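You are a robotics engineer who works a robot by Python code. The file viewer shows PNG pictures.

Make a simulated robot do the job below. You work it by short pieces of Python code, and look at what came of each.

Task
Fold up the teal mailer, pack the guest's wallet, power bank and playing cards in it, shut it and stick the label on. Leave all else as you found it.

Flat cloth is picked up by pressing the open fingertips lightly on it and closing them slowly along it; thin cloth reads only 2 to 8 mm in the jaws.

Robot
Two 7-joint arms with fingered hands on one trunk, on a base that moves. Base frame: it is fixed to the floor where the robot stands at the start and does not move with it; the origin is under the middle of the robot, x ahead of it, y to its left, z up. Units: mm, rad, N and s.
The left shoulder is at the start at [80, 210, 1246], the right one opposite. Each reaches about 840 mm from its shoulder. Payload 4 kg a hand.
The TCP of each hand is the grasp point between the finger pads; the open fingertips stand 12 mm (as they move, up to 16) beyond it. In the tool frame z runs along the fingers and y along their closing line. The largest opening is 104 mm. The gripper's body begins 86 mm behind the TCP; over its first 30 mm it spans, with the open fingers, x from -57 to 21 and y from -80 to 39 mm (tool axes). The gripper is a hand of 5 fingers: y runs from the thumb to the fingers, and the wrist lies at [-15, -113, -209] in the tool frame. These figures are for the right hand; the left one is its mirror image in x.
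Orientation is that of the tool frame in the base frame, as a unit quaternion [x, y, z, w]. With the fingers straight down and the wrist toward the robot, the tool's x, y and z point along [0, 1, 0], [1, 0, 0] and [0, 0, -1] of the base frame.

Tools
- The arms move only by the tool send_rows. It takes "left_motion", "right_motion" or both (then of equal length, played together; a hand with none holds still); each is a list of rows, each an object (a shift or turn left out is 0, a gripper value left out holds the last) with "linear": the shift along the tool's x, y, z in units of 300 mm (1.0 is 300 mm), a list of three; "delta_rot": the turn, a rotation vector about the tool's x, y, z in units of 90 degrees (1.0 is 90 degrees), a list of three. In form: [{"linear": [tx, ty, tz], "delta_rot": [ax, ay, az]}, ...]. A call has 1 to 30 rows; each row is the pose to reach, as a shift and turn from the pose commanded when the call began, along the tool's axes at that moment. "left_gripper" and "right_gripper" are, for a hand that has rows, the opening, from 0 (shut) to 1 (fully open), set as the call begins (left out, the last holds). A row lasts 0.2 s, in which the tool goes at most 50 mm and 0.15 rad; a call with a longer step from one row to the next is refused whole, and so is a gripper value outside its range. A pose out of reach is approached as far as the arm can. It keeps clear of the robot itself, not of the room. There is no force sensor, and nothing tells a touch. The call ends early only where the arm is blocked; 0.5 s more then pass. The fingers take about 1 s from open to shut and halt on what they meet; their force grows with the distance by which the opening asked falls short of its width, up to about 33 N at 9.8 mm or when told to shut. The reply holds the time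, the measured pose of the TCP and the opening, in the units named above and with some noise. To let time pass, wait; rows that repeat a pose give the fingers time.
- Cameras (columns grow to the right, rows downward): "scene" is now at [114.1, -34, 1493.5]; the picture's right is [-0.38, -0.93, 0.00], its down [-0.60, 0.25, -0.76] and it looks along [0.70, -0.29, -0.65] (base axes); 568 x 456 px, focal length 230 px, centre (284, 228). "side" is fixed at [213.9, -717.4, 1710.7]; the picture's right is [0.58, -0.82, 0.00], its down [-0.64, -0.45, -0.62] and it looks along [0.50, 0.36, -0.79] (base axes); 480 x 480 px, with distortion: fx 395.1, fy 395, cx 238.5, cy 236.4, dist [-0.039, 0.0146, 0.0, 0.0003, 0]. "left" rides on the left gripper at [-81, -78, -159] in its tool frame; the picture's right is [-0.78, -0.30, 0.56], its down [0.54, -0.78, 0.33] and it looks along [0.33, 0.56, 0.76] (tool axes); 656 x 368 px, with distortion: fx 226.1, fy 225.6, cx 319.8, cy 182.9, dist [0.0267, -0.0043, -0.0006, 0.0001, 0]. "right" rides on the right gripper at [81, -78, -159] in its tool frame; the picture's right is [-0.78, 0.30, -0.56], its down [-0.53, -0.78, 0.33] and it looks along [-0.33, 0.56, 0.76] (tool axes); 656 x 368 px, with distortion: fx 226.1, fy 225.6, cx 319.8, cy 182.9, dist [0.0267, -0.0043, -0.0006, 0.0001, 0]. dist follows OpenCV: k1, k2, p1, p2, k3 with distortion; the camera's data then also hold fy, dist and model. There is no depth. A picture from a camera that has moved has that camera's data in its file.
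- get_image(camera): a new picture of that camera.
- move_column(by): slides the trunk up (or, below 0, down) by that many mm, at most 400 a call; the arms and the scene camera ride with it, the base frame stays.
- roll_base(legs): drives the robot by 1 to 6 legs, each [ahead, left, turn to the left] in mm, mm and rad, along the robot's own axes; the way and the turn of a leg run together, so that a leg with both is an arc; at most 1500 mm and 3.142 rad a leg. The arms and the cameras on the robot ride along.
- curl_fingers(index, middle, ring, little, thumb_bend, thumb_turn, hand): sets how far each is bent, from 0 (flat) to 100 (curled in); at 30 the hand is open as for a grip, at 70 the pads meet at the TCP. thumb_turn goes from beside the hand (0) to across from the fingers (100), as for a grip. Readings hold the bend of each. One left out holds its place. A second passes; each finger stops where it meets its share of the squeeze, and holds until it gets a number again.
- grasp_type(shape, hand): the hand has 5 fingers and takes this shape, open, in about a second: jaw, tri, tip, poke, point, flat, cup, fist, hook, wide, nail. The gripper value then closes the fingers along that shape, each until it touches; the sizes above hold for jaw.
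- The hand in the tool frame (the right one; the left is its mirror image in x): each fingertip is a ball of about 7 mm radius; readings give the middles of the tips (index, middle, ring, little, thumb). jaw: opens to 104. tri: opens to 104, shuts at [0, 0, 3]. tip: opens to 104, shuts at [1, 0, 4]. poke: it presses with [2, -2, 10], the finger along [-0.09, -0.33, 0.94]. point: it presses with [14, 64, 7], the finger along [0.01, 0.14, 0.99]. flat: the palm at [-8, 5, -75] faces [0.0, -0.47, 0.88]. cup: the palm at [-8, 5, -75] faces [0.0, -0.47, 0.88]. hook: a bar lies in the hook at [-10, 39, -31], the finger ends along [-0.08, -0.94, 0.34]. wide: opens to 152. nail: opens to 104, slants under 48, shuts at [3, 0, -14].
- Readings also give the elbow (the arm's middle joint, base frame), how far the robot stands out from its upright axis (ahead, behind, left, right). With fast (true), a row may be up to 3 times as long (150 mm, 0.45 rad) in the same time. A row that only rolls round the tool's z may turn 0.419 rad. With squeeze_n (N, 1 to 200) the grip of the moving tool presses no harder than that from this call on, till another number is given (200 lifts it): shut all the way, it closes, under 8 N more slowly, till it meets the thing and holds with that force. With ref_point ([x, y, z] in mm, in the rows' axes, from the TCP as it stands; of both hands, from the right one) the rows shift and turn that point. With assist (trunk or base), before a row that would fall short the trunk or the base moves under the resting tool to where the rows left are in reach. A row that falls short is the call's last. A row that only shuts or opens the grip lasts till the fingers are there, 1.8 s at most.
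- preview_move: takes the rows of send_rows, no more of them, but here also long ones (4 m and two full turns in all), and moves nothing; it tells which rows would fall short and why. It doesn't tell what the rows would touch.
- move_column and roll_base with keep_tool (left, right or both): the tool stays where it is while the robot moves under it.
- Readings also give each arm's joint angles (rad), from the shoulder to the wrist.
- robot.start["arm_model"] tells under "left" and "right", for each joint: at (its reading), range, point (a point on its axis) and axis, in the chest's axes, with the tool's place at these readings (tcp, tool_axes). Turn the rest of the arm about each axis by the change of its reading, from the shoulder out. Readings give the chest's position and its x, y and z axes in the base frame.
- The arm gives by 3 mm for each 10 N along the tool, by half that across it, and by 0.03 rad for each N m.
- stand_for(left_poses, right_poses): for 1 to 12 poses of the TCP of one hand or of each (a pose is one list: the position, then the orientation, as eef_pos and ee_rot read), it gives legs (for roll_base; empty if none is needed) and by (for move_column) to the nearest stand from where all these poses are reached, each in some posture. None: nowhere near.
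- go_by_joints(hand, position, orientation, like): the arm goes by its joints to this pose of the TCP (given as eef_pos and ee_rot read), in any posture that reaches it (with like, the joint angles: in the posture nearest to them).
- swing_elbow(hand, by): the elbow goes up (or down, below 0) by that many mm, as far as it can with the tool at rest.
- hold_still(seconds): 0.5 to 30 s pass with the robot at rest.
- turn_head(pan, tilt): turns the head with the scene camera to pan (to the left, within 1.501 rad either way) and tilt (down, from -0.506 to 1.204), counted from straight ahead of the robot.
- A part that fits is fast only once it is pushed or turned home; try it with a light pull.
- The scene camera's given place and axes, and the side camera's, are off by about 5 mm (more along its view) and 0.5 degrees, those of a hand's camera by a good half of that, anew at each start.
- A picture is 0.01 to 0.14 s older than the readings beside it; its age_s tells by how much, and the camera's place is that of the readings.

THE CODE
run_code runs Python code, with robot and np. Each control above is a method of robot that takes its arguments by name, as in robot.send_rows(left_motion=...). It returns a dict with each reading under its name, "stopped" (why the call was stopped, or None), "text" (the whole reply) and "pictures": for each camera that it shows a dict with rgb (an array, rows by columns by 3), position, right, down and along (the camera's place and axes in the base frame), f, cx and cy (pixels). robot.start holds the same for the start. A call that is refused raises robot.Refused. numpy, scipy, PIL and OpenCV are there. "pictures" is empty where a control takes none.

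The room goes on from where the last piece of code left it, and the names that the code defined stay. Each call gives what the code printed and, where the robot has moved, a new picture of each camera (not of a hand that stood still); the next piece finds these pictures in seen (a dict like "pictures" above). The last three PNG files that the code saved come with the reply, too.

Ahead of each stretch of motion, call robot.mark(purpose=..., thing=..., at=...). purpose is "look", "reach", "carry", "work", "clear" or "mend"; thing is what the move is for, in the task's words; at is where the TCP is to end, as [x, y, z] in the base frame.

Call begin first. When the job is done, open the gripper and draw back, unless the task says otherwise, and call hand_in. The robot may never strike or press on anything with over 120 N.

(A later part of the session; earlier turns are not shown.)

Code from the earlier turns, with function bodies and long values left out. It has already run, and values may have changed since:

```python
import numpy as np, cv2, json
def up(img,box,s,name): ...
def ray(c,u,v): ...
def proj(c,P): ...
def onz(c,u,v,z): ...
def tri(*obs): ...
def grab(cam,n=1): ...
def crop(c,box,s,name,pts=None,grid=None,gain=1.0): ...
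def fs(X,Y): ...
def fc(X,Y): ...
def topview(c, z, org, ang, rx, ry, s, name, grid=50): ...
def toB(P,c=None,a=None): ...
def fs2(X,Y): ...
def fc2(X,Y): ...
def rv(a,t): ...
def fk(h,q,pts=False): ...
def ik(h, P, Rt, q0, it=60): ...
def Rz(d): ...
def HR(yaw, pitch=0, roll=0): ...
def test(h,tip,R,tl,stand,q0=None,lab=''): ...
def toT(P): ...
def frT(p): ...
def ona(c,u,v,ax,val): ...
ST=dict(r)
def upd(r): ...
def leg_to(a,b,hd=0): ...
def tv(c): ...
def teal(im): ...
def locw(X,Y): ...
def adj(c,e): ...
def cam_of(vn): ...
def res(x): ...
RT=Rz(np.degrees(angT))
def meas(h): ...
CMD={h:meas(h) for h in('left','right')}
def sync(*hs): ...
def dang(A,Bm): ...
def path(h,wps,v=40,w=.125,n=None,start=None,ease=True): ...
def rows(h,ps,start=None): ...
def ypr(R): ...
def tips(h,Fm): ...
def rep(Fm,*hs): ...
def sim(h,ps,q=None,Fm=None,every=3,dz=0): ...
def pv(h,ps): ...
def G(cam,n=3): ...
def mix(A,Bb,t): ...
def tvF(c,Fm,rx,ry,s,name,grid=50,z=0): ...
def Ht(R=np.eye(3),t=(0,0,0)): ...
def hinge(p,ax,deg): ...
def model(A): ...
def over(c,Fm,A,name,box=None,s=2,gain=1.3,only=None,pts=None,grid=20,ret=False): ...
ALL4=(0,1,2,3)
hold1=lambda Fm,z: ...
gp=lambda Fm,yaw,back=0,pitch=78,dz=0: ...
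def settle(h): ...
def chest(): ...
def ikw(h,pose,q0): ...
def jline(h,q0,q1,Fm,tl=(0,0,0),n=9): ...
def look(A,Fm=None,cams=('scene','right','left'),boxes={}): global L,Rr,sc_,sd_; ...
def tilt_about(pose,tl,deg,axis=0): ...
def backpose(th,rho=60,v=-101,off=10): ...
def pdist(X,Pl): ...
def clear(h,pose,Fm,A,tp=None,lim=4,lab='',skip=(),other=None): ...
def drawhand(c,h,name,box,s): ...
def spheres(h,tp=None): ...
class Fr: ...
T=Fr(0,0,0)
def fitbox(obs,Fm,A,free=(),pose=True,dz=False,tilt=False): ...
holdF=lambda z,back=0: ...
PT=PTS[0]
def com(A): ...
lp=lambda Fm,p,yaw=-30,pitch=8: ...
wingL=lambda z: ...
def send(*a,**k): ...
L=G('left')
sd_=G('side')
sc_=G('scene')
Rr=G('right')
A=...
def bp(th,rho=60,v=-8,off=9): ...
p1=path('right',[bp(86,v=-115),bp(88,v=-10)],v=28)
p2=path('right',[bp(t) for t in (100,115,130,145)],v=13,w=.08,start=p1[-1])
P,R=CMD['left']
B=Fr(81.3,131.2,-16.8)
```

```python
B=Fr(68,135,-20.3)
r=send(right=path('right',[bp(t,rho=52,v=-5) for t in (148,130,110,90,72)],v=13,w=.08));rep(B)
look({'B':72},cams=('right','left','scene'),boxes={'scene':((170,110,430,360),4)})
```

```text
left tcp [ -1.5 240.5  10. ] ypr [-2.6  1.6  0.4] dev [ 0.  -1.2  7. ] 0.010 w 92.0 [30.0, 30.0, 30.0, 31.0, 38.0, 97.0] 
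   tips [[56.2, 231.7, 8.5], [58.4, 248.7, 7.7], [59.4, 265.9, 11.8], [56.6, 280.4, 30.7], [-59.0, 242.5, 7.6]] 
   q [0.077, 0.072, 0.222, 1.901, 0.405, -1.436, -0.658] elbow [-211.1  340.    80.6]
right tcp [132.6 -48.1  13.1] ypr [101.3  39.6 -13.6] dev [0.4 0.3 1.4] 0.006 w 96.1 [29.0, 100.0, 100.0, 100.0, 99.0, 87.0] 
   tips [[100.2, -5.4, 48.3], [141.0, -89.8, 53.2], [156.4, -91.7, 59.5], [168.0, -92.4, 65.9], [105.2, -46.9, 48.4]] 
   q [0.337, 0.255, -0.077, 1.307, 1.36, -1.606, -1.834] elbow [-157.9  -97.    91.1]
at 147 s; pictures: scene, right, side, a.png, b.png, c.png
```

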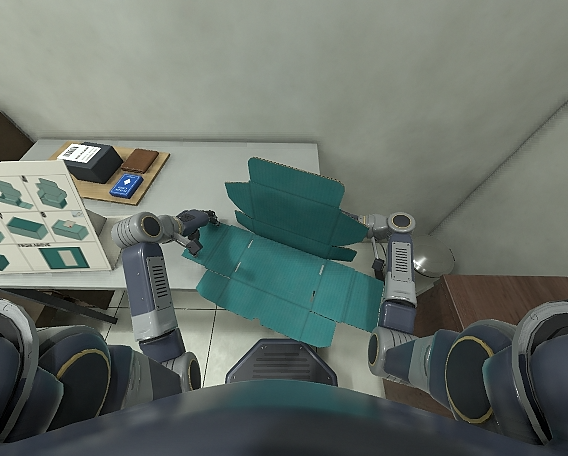

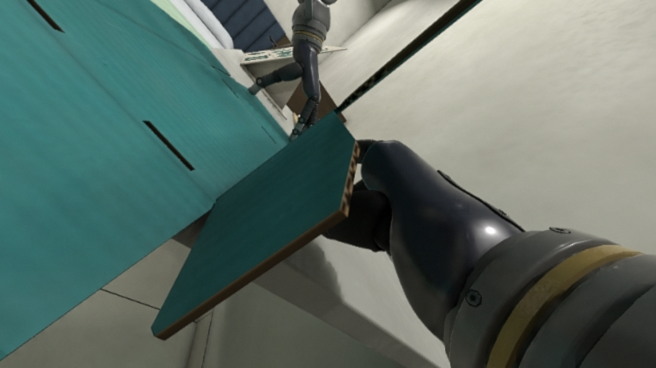

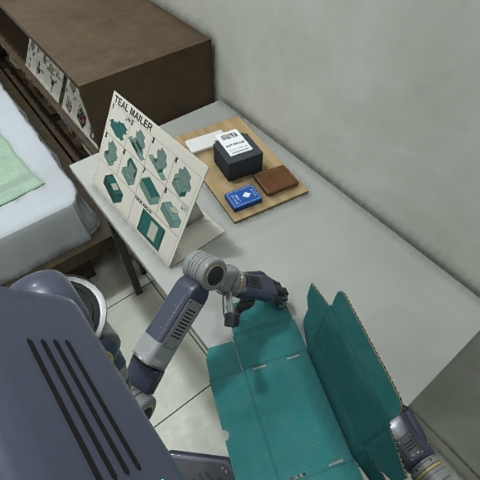

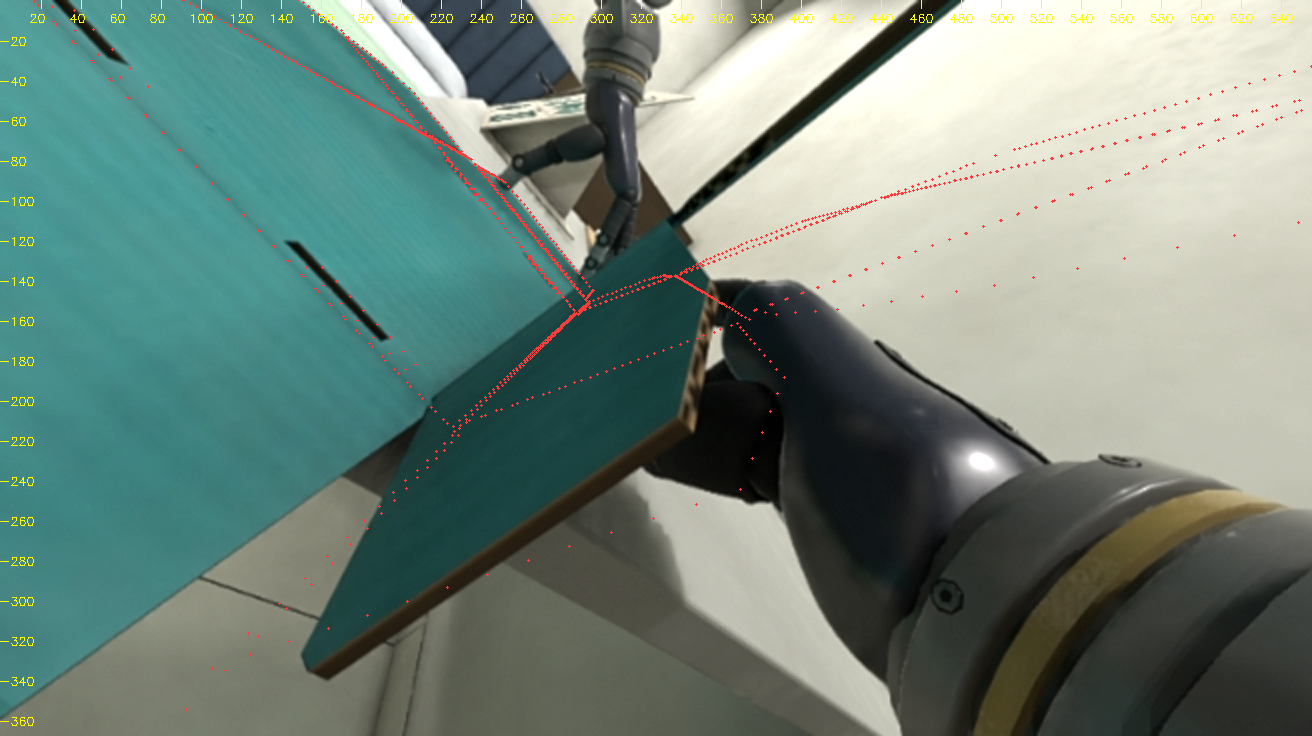

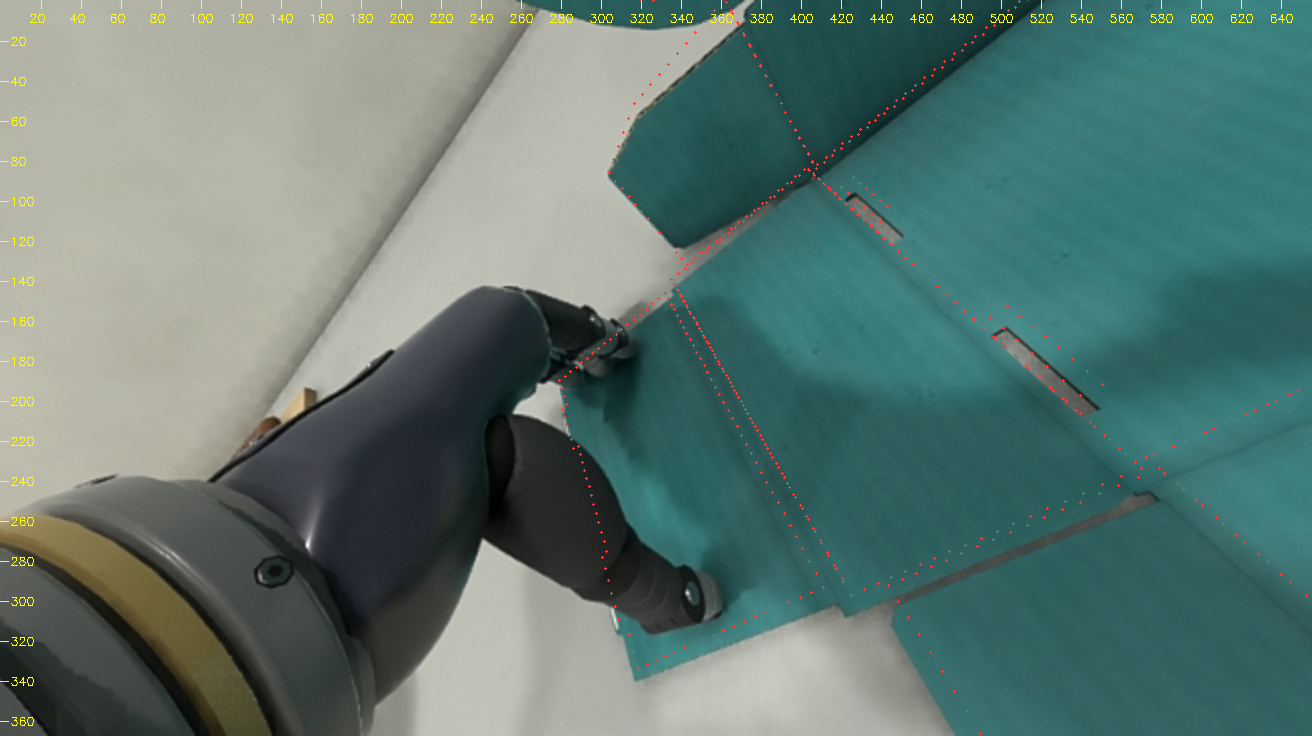

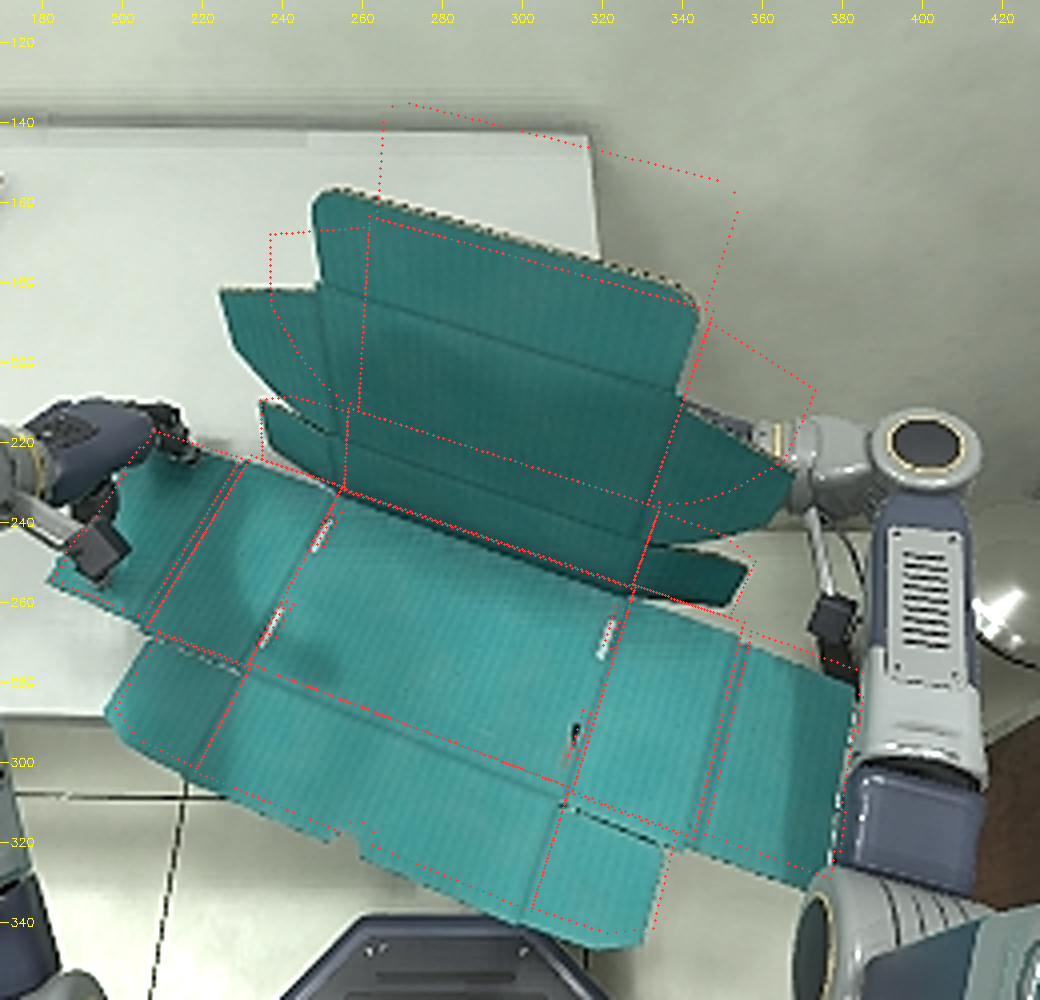

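```python
sd_=G('side')
B,A=fitbox([(L,(436,107.5),'slotL1',ALL4),(L,(522,185),'slotL-1',ALL4),(L,(317,339.5),'iL',1),(L,(303.5,87),'eBL',2),(L,(338,123),'eBL',1),(Rr,(168,145),'slotR1',ALL4),(sd_,(336,464),'slotR1',ALL4),(sd_,(292,357.5),'slotL1',ALL4),(sd_,(312,283),'fL',5),(sc_,(224.5,182),'fL',5),(sc_,(368,228),'fR',5),(sc_,(339,208.5),'lid',1),(Rr,(160,336),'eBR',1),(Rr,(346,212),'eBR',2),(sc_,(330,345.5),'eFR',2)],B,{'B':90},free=['B','eBR','eBL'])
over(sc_,B,A,'a.png',box=(170,130,430,360),s=4.5);over(sd_,B,A,'b.png',box=(190,250,450,480),s=4)
print(T.l(B.w(com(A))))
```

```text
Fr(61.3,142.3,-21.3,z-0.0,rx0.1,ry0.0) {'B': 87.6, 'eBR': -18.8, 'eBL': -16.3} res [-0.4, 1.0, -1.1, 2.0, -2.9, 2.8, -0.4, -1.4, 0.5, 1.4, 1.6, -3.5, -1.0, -3.1, 0.8, -1.9, 0.2, -1.3, -0.2, -1.3, 0.6, -1.2, 1.4, -0.8, -2.2, 2.8, 7.1, -4.2, -1.4, 0.2]
[ 80.1 134.7  59.7]
at 150 s; pictures: a.png, b.png
```

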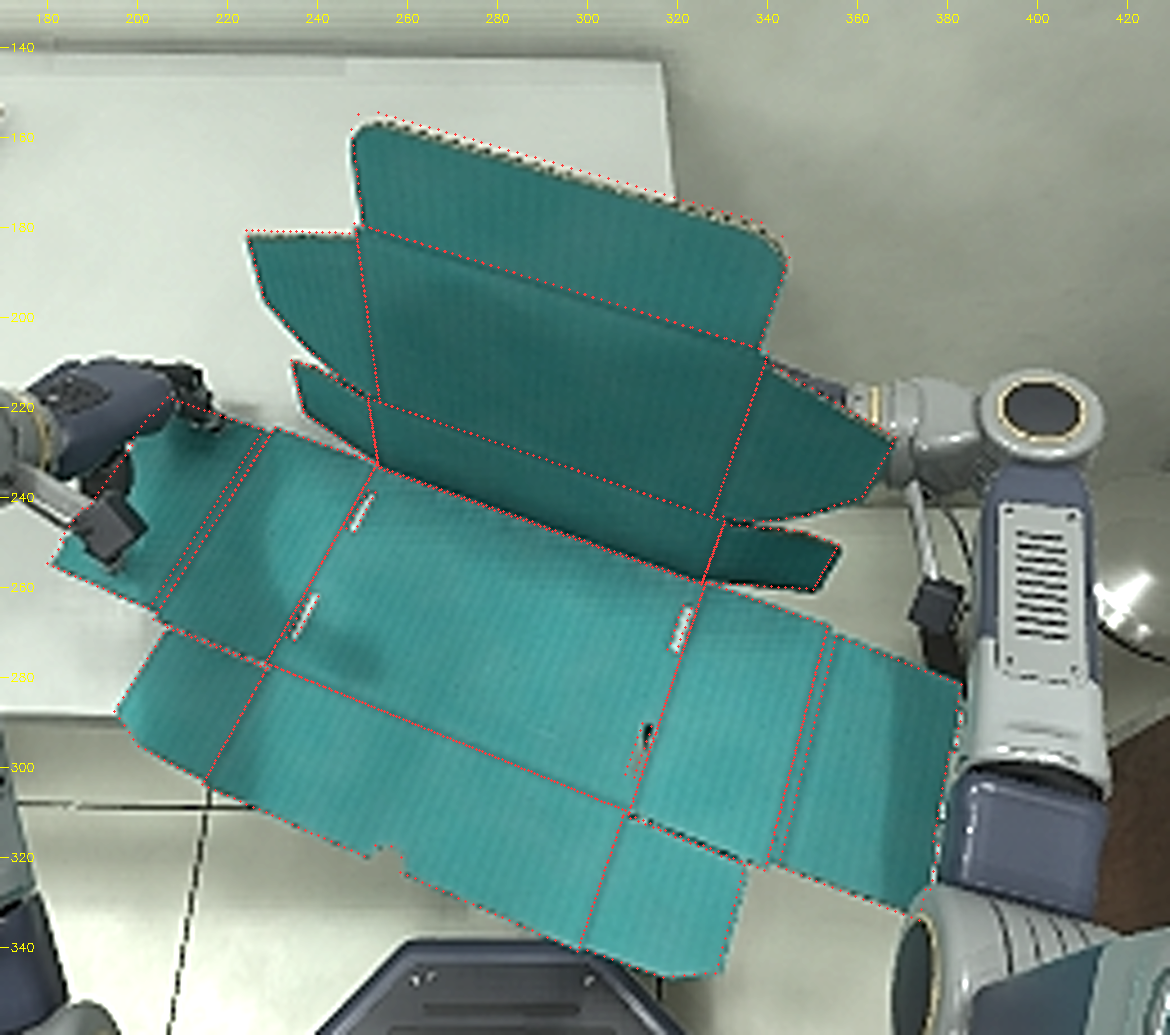

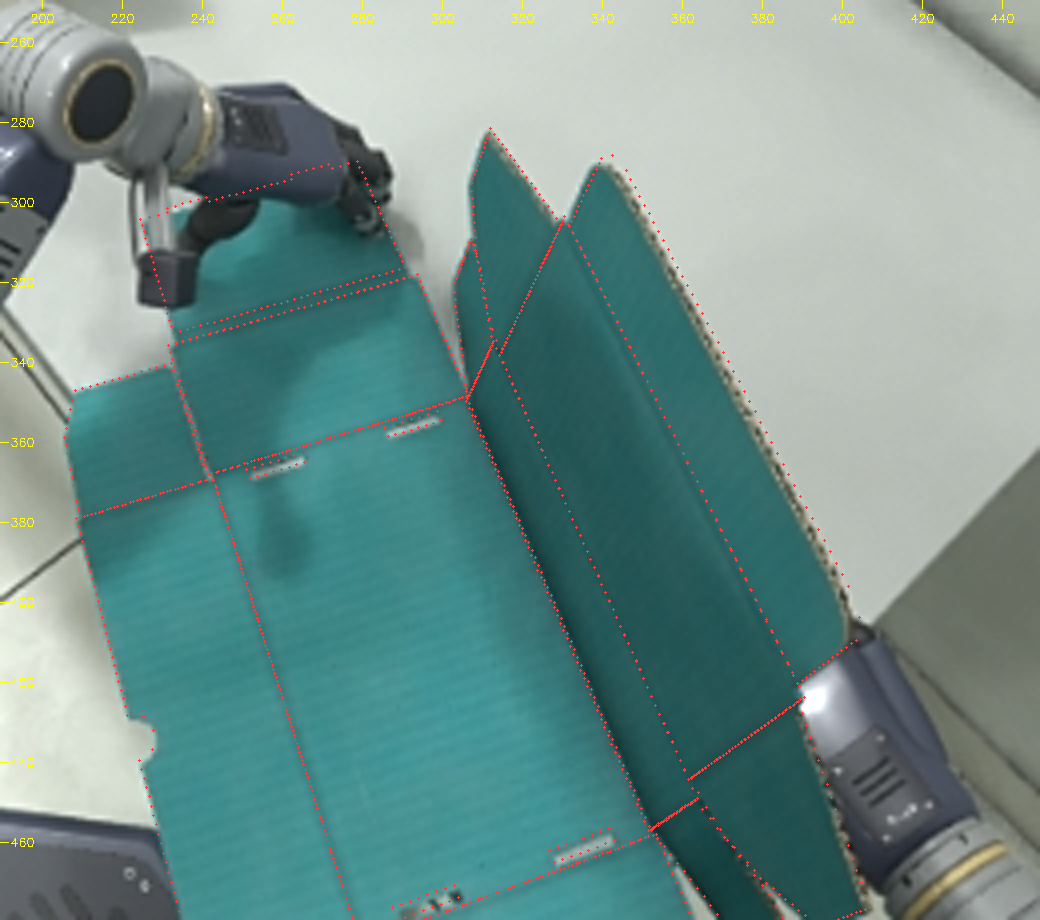

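```python
A={'B':88,'eBR':-18,'eBL':-16};B=B.flat()
sync('right');P,R=CMD['right']
wR=T.pose((165,-125,62),72,32,-10,PT)
pR=path('right',[(P+B.R@np.array([28,-50,8]),R),B.pose((150,-170,62),96,34,-10,PT),wR],v=32)
for p in pR[::2]: clear('right',p,B,A,lim=6)
q=sim('right',pR)
P,R=CMD['left']
pL=path('left',[(P+[0,0,30],R),B.pose((-45,120,50),-15,1)],v=32)
for p in pL[::2]+pL[-1:]: clear('left',p,B,A,lim=6,skip=('iL',))
sim('left',pL)
robot.mark(purpose='clear',thing='teal mailer',at=wR[0].tolist())
r=send(left=pL,right=pR)
r=upd(robot.grasp_type(shape='wide',hand='left'))
robot.mark(purpose='reach',thing='teal mailer',at=B.w([-10,-60,0]).tolist())
r=upd(robot.roll_base(legs=[[-100,0,0]],keep_tool='both'));print(r['stopped'],T.l(np.r_[ST['robot x, y, heading'][:2],0]))
sync();rep(B);print(ST['left_fingertips'])
look(A,cams=('right','left'))
```

```text
{}
 {}
 {}
 {}
 {}
0 err 0 0.00 [0.37, 0.29, -0.06, 1.27, 1.36, -1.65, -1.84] el [-148. -102.   89.] wr [ 139. -190.  105.]
3 err 0 0.00 [0.54, 0.34, 0.0, 1.27, 1.3, -1.84, -1.82] el [-139. -119.   93.] wr [ 119. -270.  124.]
6 err 0 0.00 [0.7, 0.4, 0.05, 1.26, 1.22, -1.98, -1.8] el [-133. -140.   98.] wr [  86. -341.  145.]
8 err 0 0.00 [0.77, 0.51, 0.03, 1.12, 1.19, -1.97, -1.84] el [-114. -167.  111.] wr [  97. -377.  151.]
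 {}
 {}
 {}
 {}
0 err 0 0.00 [0.08, 0.11, 0.22, 1.92, 0.39, -1.49, -0.64] el [-201.  339.   82.] wr [ 47. 422. 231.]
3 err 0 0.00 [0.04, 0.05, 0.18, 2.07, 0.44, -1.61, -0.65] el [-219.  338.   81.] wr [ 19. 396. 255.]
5 err 0 0.00 [-0.05, -0.12, 0.09, 2.23, 0.41, -1.56, -0.57] el [-270.  343.   87.] wr [-22. 352. 257.]
None [-391.2  133.  -842.3]
left tcp [-43.5 117.8  50.1] ypr [-15.    1.   -0.1] dev [0. 0. 0.] 0.000 w 151.7 [15.0, 16.0, 13.0, 0.0, 0.0, 100.0] 
   tips [[33.9, 90.3, 65.5], [38.4, 107.6, 64.8], [43.0, 122.8, 68.7], [42.4, 142.4, 87.8], [-124.4, 138.9, 64.0]] 
   q [-0.047, 0.211, 0.08, 1.915, 0.382, -1.58, -0.569] elbow [-270.2  334.9   81.6]
right tcp [ 217.  -261.3   31.6] ypr [ 93.2  32.1 -10.2] dev [0. 0. 0.] 0.000 w 96.1 [29.0, 100.0, 100.0, 100.0, 99.0, 87.0] 
   tips [[193.9, -209.6, 61.6], [220.6, -298.2, 76.8], [235.8, -301.9, 82.8], [247.5, -303.7, 88.8], [192.1, -251.0, 67.2]] 
   q [0.639, 0.801, 0.005, 0.677, 1.178, -1.773, -1.941] elbow [-144.9 -196.2  157. ]
[[-6.5, 82.1, -13.9], [11.3, 82.0, -13.2], [27.2, 82.6, -17.1], [45.9, 77.3, -36.4], [-0.5, -83.4, -15.4]]
at 157 s; pictures: scene, right, left, side, a.png, b.png
```

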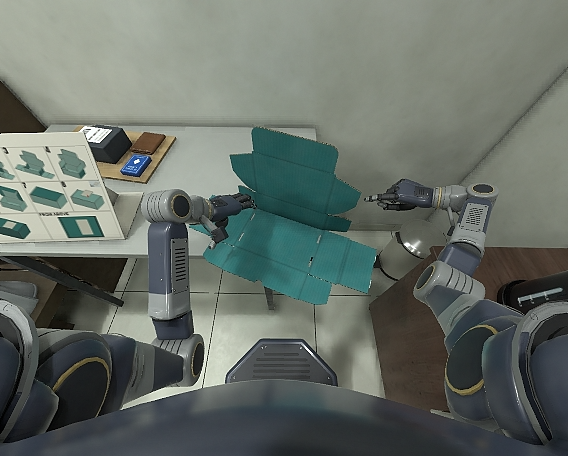

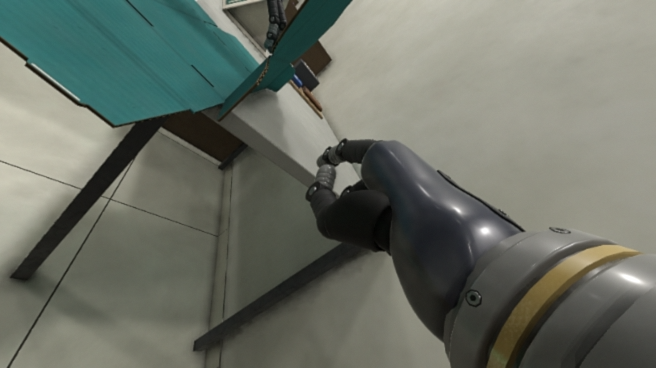

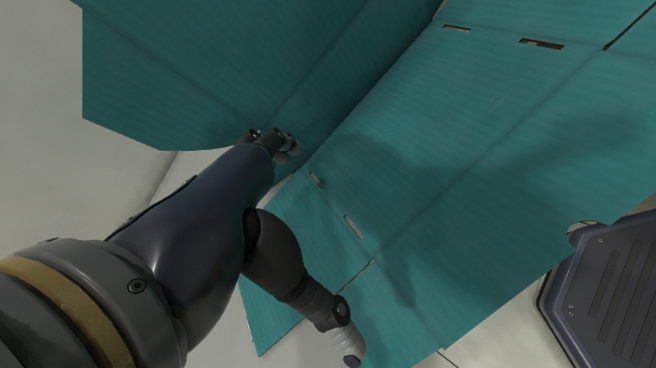

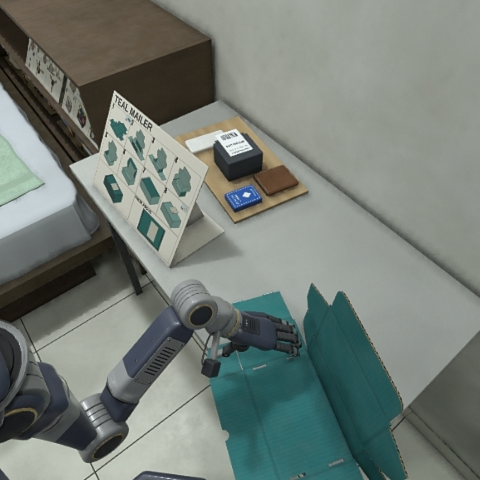

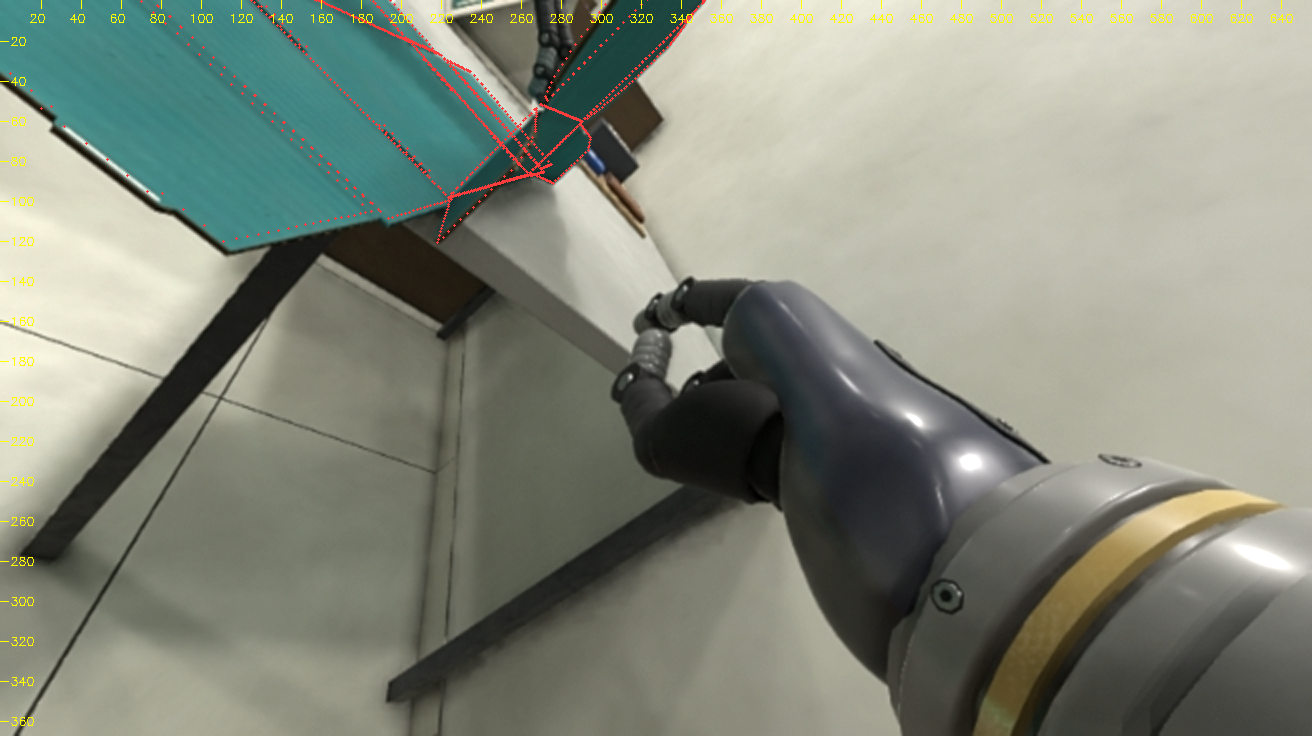

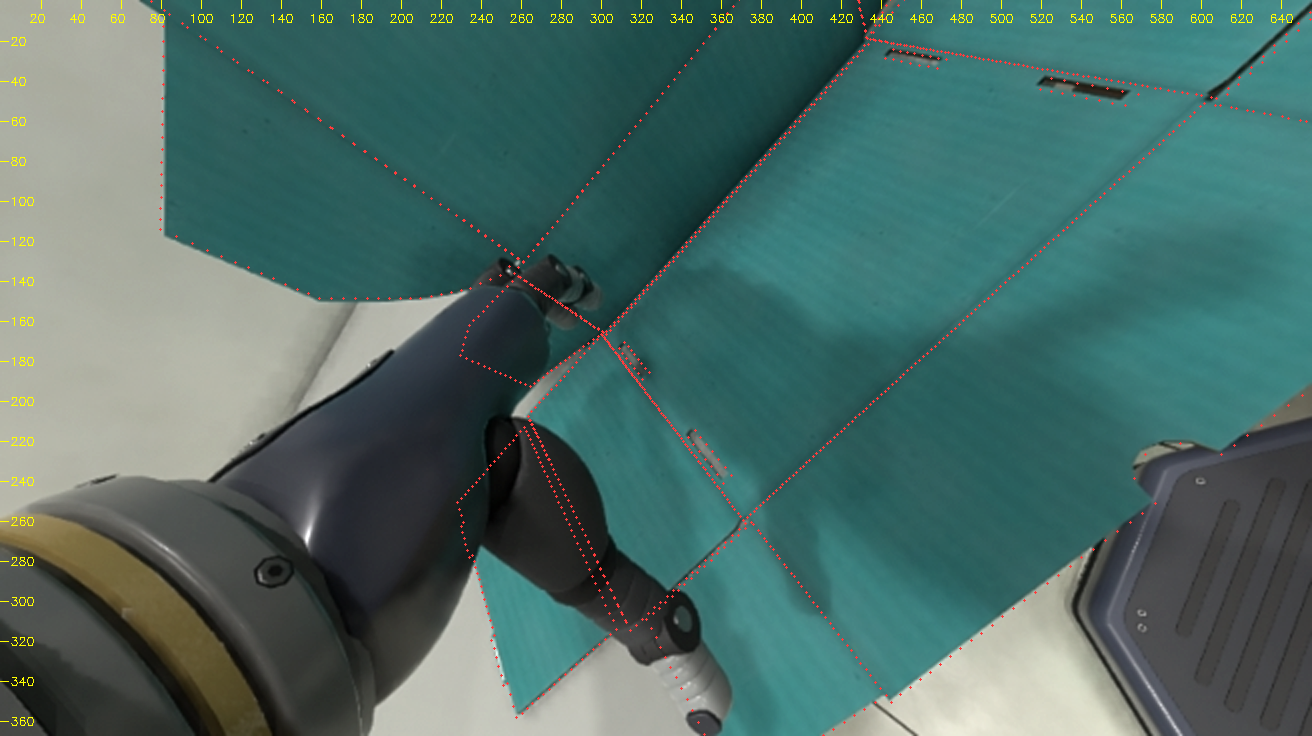

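```python
import inspect
print(B.__dict__, A)
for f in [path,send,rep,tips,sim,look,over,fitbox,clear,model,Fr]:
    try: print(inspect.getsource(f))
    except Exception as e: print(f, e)
look(A,B)
```

```text
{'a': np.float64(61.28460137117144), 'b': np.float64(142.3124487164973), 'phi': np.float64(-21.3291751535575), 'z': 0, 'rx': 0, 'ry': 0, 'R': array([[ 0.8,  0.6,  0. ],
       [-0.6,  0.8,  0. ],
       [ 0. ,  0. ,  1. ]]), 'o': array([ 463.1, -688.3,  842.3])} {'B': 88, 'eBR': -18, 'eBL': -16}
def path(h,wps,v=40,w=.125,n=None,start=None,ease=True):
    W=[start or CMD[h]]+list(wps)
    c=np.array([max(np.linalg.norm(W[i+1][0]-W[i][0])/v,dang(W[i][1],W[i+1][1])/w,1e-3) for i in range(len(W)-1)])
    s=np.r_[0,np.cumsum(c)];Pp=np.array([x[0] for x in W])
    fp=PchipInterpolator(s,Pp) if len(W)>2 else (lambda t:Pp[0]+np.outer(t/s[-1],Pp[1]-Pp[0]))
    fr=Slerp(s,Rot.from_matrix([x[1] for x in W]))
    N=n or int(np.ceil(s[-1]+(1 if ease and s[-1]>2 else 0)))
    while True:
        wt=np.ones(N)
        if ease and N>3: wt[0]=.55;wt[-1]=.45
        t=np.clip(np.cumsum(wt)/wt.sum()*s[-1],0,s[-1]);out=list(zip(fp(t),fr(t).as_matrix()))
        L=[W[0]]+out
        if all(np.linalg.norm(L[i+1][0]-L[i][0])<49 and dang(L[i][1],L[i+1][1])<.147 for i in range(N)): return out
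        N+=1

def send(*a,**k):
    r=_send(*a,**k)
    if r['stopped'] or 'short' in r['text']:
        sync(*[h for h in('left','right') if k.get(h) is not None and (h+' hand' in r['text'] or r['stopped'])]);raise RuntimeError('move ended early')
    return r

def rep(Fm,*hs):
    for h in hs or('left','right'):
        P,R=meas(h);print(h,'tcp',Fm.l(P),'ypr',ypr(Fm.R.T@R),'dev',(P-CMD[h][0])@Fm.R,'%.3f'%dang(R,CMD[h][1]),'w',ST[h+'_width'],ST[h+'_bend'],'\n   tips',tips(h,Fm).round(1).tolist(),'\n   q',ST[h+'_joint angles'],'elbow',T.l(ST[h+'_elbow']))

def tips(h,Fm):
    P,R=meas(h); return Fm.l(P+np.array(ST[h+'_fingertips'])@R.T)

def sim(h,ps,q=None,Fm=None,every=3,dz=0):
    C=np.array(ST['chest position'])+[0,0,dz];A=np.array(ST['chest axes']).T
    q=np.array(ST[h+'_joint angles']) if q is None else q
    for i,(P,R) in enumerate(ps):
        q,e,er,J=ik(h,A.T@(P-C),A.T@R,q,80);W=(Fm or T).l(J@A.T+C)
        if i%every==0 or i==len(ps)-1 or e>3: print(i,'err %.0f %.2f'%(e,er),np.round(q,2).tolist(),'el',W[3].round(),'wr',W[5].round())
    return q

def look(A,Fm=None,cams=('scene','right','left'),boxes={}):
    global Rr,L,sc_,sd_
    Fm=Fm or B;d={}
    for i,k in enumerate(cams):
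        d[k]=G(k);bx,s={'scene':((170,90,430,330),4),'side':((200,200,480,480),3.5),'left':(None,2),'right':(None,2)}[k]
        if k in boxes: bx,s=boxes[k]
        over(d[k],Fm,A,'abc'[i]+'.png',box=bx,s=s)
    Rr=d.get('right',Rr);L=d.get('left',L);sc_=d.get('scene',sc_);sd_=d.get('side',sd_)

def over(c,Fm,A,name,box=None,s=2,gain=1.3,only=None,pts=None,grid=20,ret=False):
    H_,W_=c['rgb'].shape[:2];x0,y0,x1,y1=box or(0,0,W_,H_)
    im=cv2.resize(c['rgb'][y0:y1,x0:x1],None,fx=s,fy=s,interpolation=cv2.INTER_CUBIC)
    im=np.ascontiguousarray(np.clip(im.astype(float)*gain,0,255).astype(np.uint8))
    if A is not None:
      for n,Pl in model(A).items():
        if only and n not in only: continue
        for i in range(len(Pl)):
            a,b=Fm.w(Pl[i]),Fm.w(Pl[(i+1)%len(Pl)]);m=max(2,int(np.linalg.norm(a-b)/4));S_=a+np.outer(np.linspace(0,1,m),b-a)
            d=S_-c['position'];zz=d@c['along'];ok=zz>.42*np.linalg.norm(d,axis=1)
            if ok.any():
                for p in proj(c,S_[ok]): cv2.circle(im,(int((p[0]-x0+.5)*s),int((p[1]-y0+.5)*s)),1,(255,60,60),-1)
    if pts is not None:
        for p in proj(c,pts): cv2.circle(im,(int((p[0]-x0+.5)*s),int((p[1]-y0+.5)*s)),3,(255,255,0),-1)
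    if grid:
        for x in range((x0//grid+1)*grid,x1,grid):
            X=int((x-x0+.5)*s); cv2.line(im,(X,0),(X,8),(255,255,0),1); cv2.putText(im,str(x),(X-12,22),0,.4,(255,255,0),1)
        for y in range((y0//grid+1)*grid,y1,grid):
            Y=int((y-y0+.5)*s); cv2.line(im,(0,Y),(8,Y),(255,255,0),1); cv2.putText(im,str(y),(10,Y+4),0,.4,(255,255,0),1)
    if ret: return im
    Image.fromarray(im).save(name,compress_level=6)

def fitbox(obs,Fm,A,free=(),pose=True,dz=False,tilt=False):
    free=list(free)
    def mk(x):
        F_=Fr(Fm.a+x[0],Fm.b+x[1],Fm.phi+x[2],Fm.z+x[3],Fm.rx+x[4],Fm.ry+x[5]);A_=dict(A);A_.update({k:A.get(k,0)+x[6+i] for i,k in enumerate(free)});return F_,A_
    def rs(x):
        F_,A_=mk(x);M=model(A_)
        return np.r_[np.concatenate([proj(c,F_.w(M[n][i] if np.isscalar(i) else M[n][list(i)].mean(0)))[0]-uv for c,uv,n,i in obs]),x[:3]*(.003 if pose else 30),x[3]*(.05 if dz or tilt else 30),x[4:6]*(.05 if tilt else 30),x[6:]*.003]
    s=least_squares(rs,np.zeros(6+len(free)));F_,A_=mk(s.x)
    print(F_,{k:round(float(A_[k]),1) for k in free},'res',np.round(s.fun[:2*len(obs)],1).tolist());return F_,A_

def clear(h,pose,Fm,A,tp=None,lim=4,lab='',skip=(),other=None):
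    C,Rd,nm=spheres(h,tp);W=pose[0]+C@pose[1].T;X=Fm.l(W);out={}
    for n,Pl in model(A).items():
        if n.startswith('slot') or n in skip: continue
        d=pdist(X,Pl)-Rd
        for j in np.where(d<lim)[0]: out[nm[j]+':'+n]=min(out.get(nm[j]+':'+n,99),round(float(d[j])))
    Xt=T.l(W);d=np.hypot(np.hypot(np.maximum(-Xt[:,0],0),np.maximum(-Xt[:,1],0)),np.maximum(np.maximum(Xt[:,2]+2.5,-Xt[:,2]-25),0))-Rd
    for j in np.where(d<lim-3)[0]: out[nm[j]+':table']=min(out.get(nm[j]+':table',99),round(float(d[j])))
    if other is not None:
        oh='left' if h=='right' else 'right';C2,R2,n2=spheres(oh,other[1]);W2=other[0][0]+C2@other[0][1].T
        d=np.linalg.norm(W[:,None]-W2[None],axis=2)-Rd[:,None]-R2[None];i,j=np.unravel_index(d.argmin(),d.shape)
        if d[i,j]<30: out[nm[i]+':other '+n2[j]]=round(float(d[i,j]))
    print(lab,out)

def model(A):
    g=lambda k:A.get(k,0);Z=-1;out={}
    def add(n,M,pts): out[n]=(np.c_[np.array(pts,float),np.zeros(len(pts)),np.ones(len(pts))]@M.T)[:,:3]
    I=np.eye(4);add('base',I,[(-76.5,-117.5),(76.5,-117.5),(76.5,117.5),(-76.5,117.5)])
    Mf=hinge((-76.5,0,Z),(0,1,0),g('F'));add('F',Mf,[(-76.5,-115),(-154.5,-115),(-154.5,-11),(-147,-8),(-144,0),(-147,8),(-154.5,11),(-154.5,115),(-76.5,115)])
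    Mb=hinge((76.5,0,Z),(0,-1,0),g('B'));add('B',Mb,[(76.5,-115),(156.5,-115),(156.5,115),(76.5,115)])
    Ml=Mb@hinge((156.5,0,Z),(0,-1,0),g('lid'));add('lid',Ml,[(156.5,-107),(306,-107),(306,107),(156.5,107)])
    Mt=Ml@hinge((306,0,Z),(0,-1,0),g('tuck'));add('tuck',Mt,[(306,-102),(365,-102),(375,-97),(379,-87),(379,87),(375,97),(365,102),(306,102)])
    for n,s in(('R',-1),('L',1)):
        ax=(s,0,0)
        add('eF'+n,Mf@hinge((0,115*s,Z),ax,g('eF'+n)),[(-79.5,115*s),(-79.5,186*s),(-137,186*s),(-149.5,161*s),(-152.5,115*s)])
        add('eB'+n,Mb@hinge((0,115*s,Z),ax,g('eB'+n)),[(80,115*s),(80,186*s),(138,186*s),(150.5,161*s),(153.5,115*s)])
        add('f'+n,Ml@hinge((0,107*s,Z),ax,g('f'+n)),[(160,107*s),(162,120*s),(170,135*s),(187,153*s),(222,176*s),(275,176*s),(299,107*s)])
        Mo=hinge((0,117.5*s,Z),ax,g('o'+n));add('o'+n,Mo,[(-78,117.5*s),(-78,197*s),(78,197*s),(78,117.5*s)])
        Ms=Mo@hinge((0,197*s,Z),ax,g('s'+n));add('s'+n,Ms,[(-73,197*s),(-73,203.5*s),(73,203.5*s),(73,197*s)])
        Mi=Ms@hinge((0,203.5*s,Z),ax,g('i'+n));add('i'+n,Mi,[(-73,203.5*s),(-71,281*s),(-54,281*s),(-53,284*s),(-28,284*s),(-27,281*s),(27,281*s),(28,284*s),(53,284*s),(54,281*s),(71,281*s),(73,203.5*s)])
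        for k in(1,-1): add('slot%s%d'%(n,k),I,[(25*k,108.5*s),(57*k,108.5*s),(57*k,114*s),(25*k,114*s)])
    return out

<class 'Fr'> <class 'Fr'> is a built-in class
at 157 s; pictures: a.png, b.png, c.png
```

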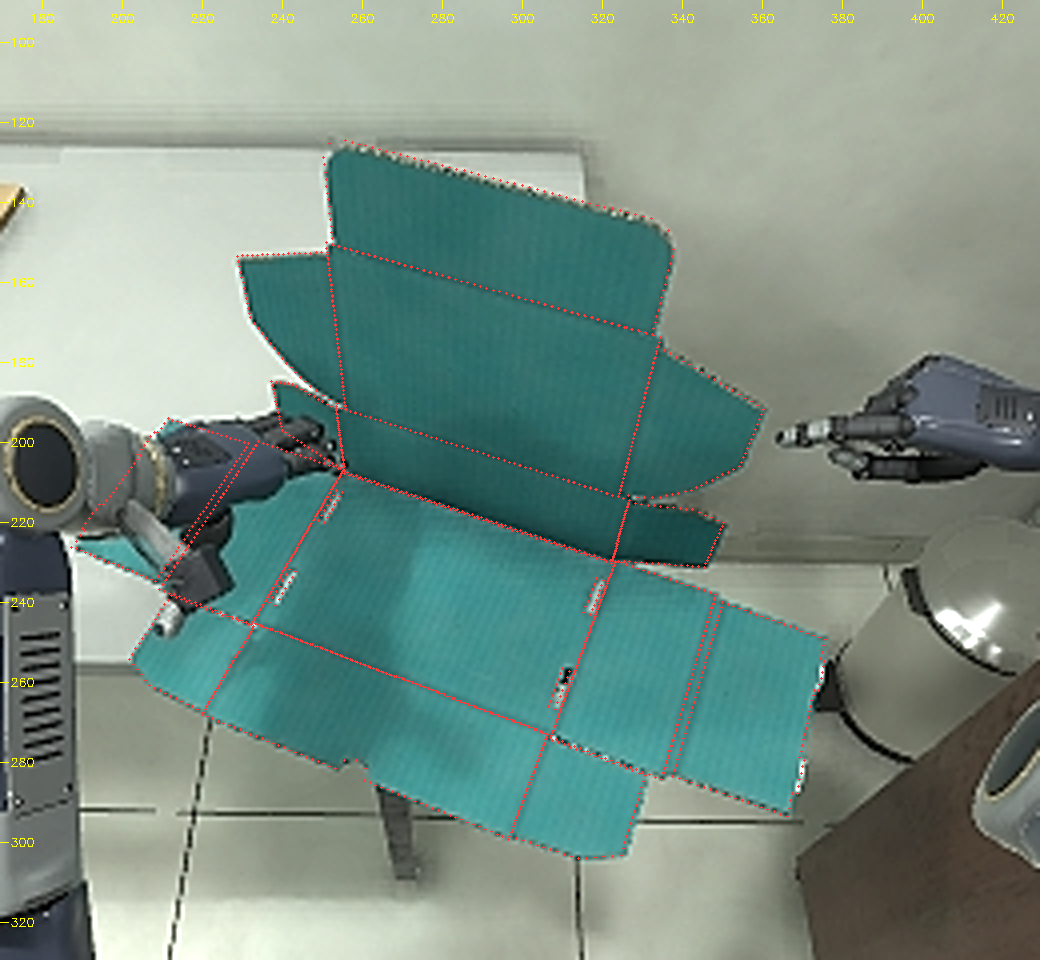

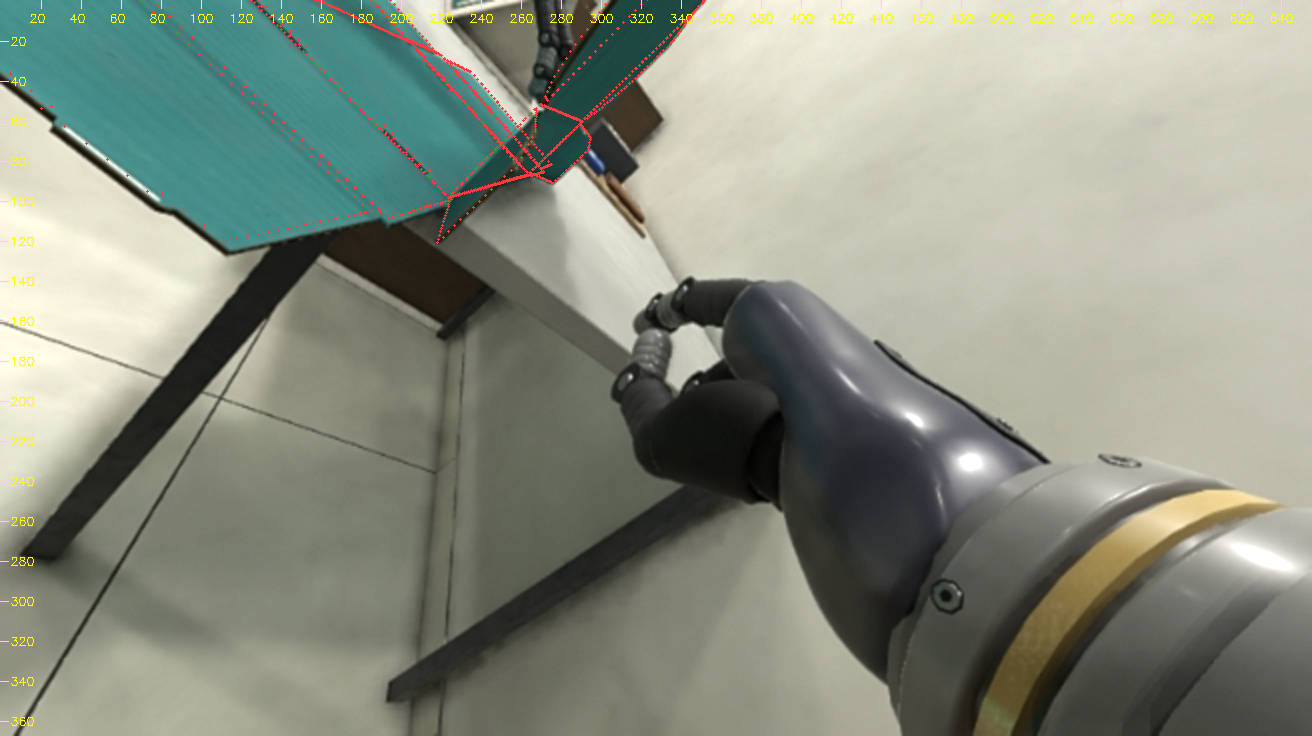

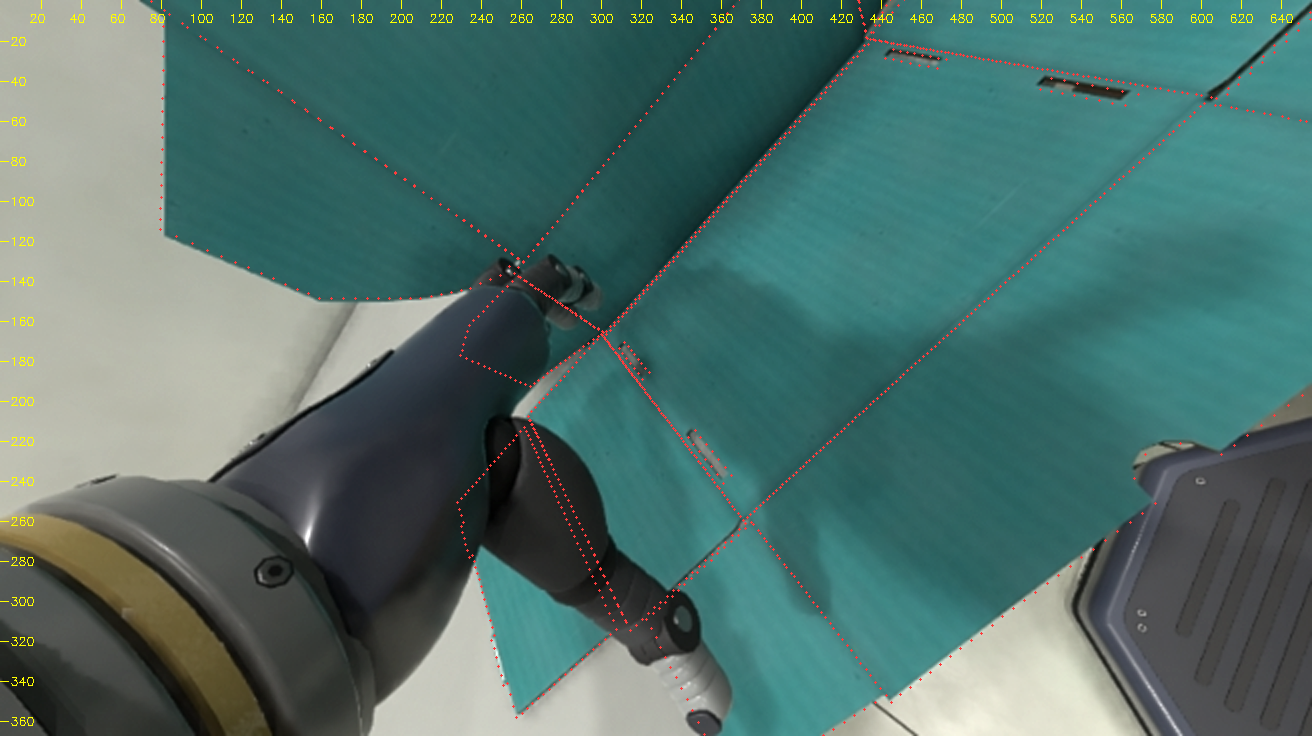

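```python
rep(B)
print(robot.start['arm_model']['right'])
```

```text
left tcp [-43.5 117.8  50.1] ypr [-15.    1.   -0.1] dev [0. 0. 0.] 0.000 w 151.7 [15.0, 16.0, 13.0, 0.0, 0.0, 100.0] 
   tips [[33.9, 90.3, 65.5], [38.4, 107.6, 64.8], [43.0, 122.8, 68.7], [42.4, 142.4, 87.8], [-124.4, 138.9, 64.0]] 
   q [-0.047, 0.211, 0.08, 1.915, 0.382, -1.58, -0.569] elbow [-270.2  334.9   81.6]
right tcp [ 217.  -261.3   31.6] ypr [ 93.2  32.1 -10.2] dev [0. 0. 0.] 0.000 w 96.1 [29.0, 100.0, 100.0, 100.0, 99.0, 87.0] 
   tips [[193.9, -209.6, 61.6], [220.6, -298.2, 76.8], [235.8, -301.9, 82.8], [247.5, -303.7, 88.8], [192.1, -251.0, 67.2]] 
   q [0.639, 0.801, 0.005, 0.677, 1.178, -1.773, -1.941] elbow [-144.9 -196.2  157. ]
{'at': [0.07819, 0.16214, 0.34174, 2.46615, 0.22218, -2.01149, -0.27402], 'range': [[-1.8675, 1.8675], [-1.15192, 2.16421], [-2.56563, 2.56563], [0.03491, 2.56563], [-2.86234, 2.86234], [-2.00713, 2.00713], [-3.00197, 3.00197]], 'point': [[77.3, -209.0, 70.4], [77.4, -209.1, 0.4], [92.1, -210.3, -88.4], [108.3, -204.9, -298.6], [134.0, -221.8, -205.5], [223.0, -271.6, -28.8], [265.3, -271.6, -84.6]], 'axis': [[0.0021, -0.0007, -1.0], [-0.0781, -0.9969, 0.0006], [0.163, -0.0133, -0.9865], [-0.4031, -0.9136, -0.0542], [0.4359, -0.2438, 0.8664], [-0.2159, -0.9628, -0.1623], [0.6043, -0.0012, -0.7968]], 'slides': [False, False, False, False, False, False, False], 'tcp': [337.1, -256.9, -237.7], 'tool_axes': [[0.0003, 1.0, -0.0012], [1.0, -0.0003, 0.0031], [0.0031, -0.0012, -1.0]]}
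at 157 s; pictures: none, as the robot has not moved
```

```python
WM=np.array([11,82,-13.])
p1=B.pose((50,20,40),-18,0,0,tl=WM)
p2=B.pose((56,-95,15),-20,0,0,tl=WM)
p3=(p2[0]+RT@np.array([75,8,0]),p2[1])
ps=path('left',[p1,p2,p3],v=40)
sim('left',ps,every=2)
for p,l in((p1,'p1'),(p2,'p2')): clear('left',p,B,A,lim=12,lab=l)
pv('left',ps)
print(com(A),T.l(B.w(com(A))))
```

```text
0 err 0 0.00 [-0.09, 0.2, 0.05, 1.9, 0.35, -1.54, -0.52] el [-273.  337.   83.] wr [-24. 330. 252.]
2 err 0 0.00 [-0.25, 0.16, -0.07, 1.87, 0.24, -1.42, -0.34] el [-285.  336.   81.] wr [-38. 256. 233.]
4 err 0 0.00 [-0.42, 0.16, -0.2, 1.8, 0.09, -1.31, -0.09] el [-284.  333.   82.] wr [-65. 176. 213.]
6 err 0 0.00 [-0.4, 0.3, -0.18, 1.63, 0.15, -1.29, -0.14] el [-246.  318.   88.] wr [-17. 167. 211.]
7 err 0 0.00 [-0.37, 0.36, -0.16, 1.55, 0.18, -1.27, -0.19] el [-229.  313.   93.] wr [ 10. 174. 211.]
p1 {}
p2 {'idxD:base': 7, 'midD:base': 7, 'ringD:base': 10, 'thD:F': 8, 'midD:B': 11, 'ringD:B': 5, 'litD:B': 5, 'idxD:oR': 8}
every row is in reach
left fingertips at the last pose, as now bent (base frame): [[509.0, -819.0, 859.0], [524.0, -811.0, 858.0], [538.0, -802.0, 862.0], [550.0, -787.0, 882.0], [425.0, -677.0, 860.0]]
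[19.8 -0.1 59.8] [ 79.7 135.   59.8]
at 157 s; pictures: scene, side
```

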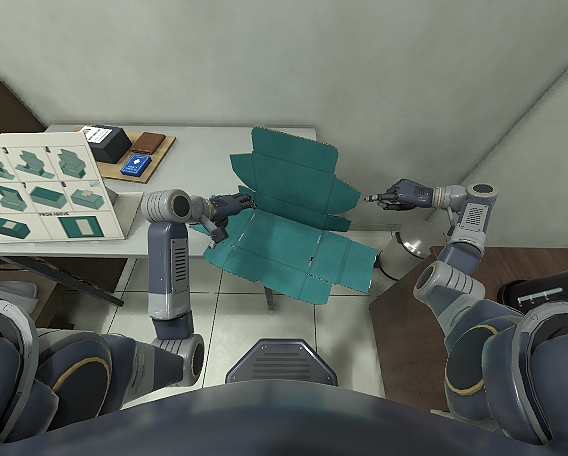

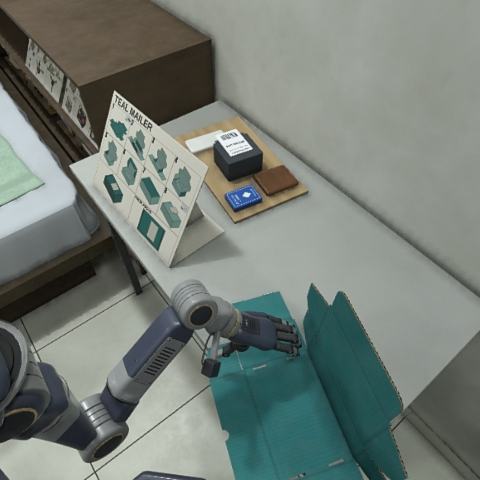

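```python
robot.mark(purpose='reach',thing='teal mailer',at=p2[0].tolist())
send(left=path('left',[p1,p2],v=42))
robot.mark(purpose='work',thing='teal mailer',at=p3[0].tolist())
send(left=path('left',[p3],v=16))
rep(T,'left')
look(A,Fr(103,135,-4),cams=('scene','right','left'))
```

```text
left tcp [83.9 89.6  2.7] ypr [-41.2   0.1   0.2] dev [-1.2  2.2  0.7] 0.004 w 151.7 [15.0, 16.0, 13.0, 0.0, 0.0, 100.0] 
   tips [[141.3, 30.5, 16.7], [153.0, 44.0, 16.0], [163.9, 55.5, 20.0], [172.2, 73.0, 39.4], [20.8, 144.1, 18.0]] 
   q [-0.36, 0.351, -0.171, 1.574, 0.176, -1.279, -0.187] elbow [-234.4  315.1   94. ]
at 160 s; pictures: scene, left, side, a.png, b.png, c.png
```

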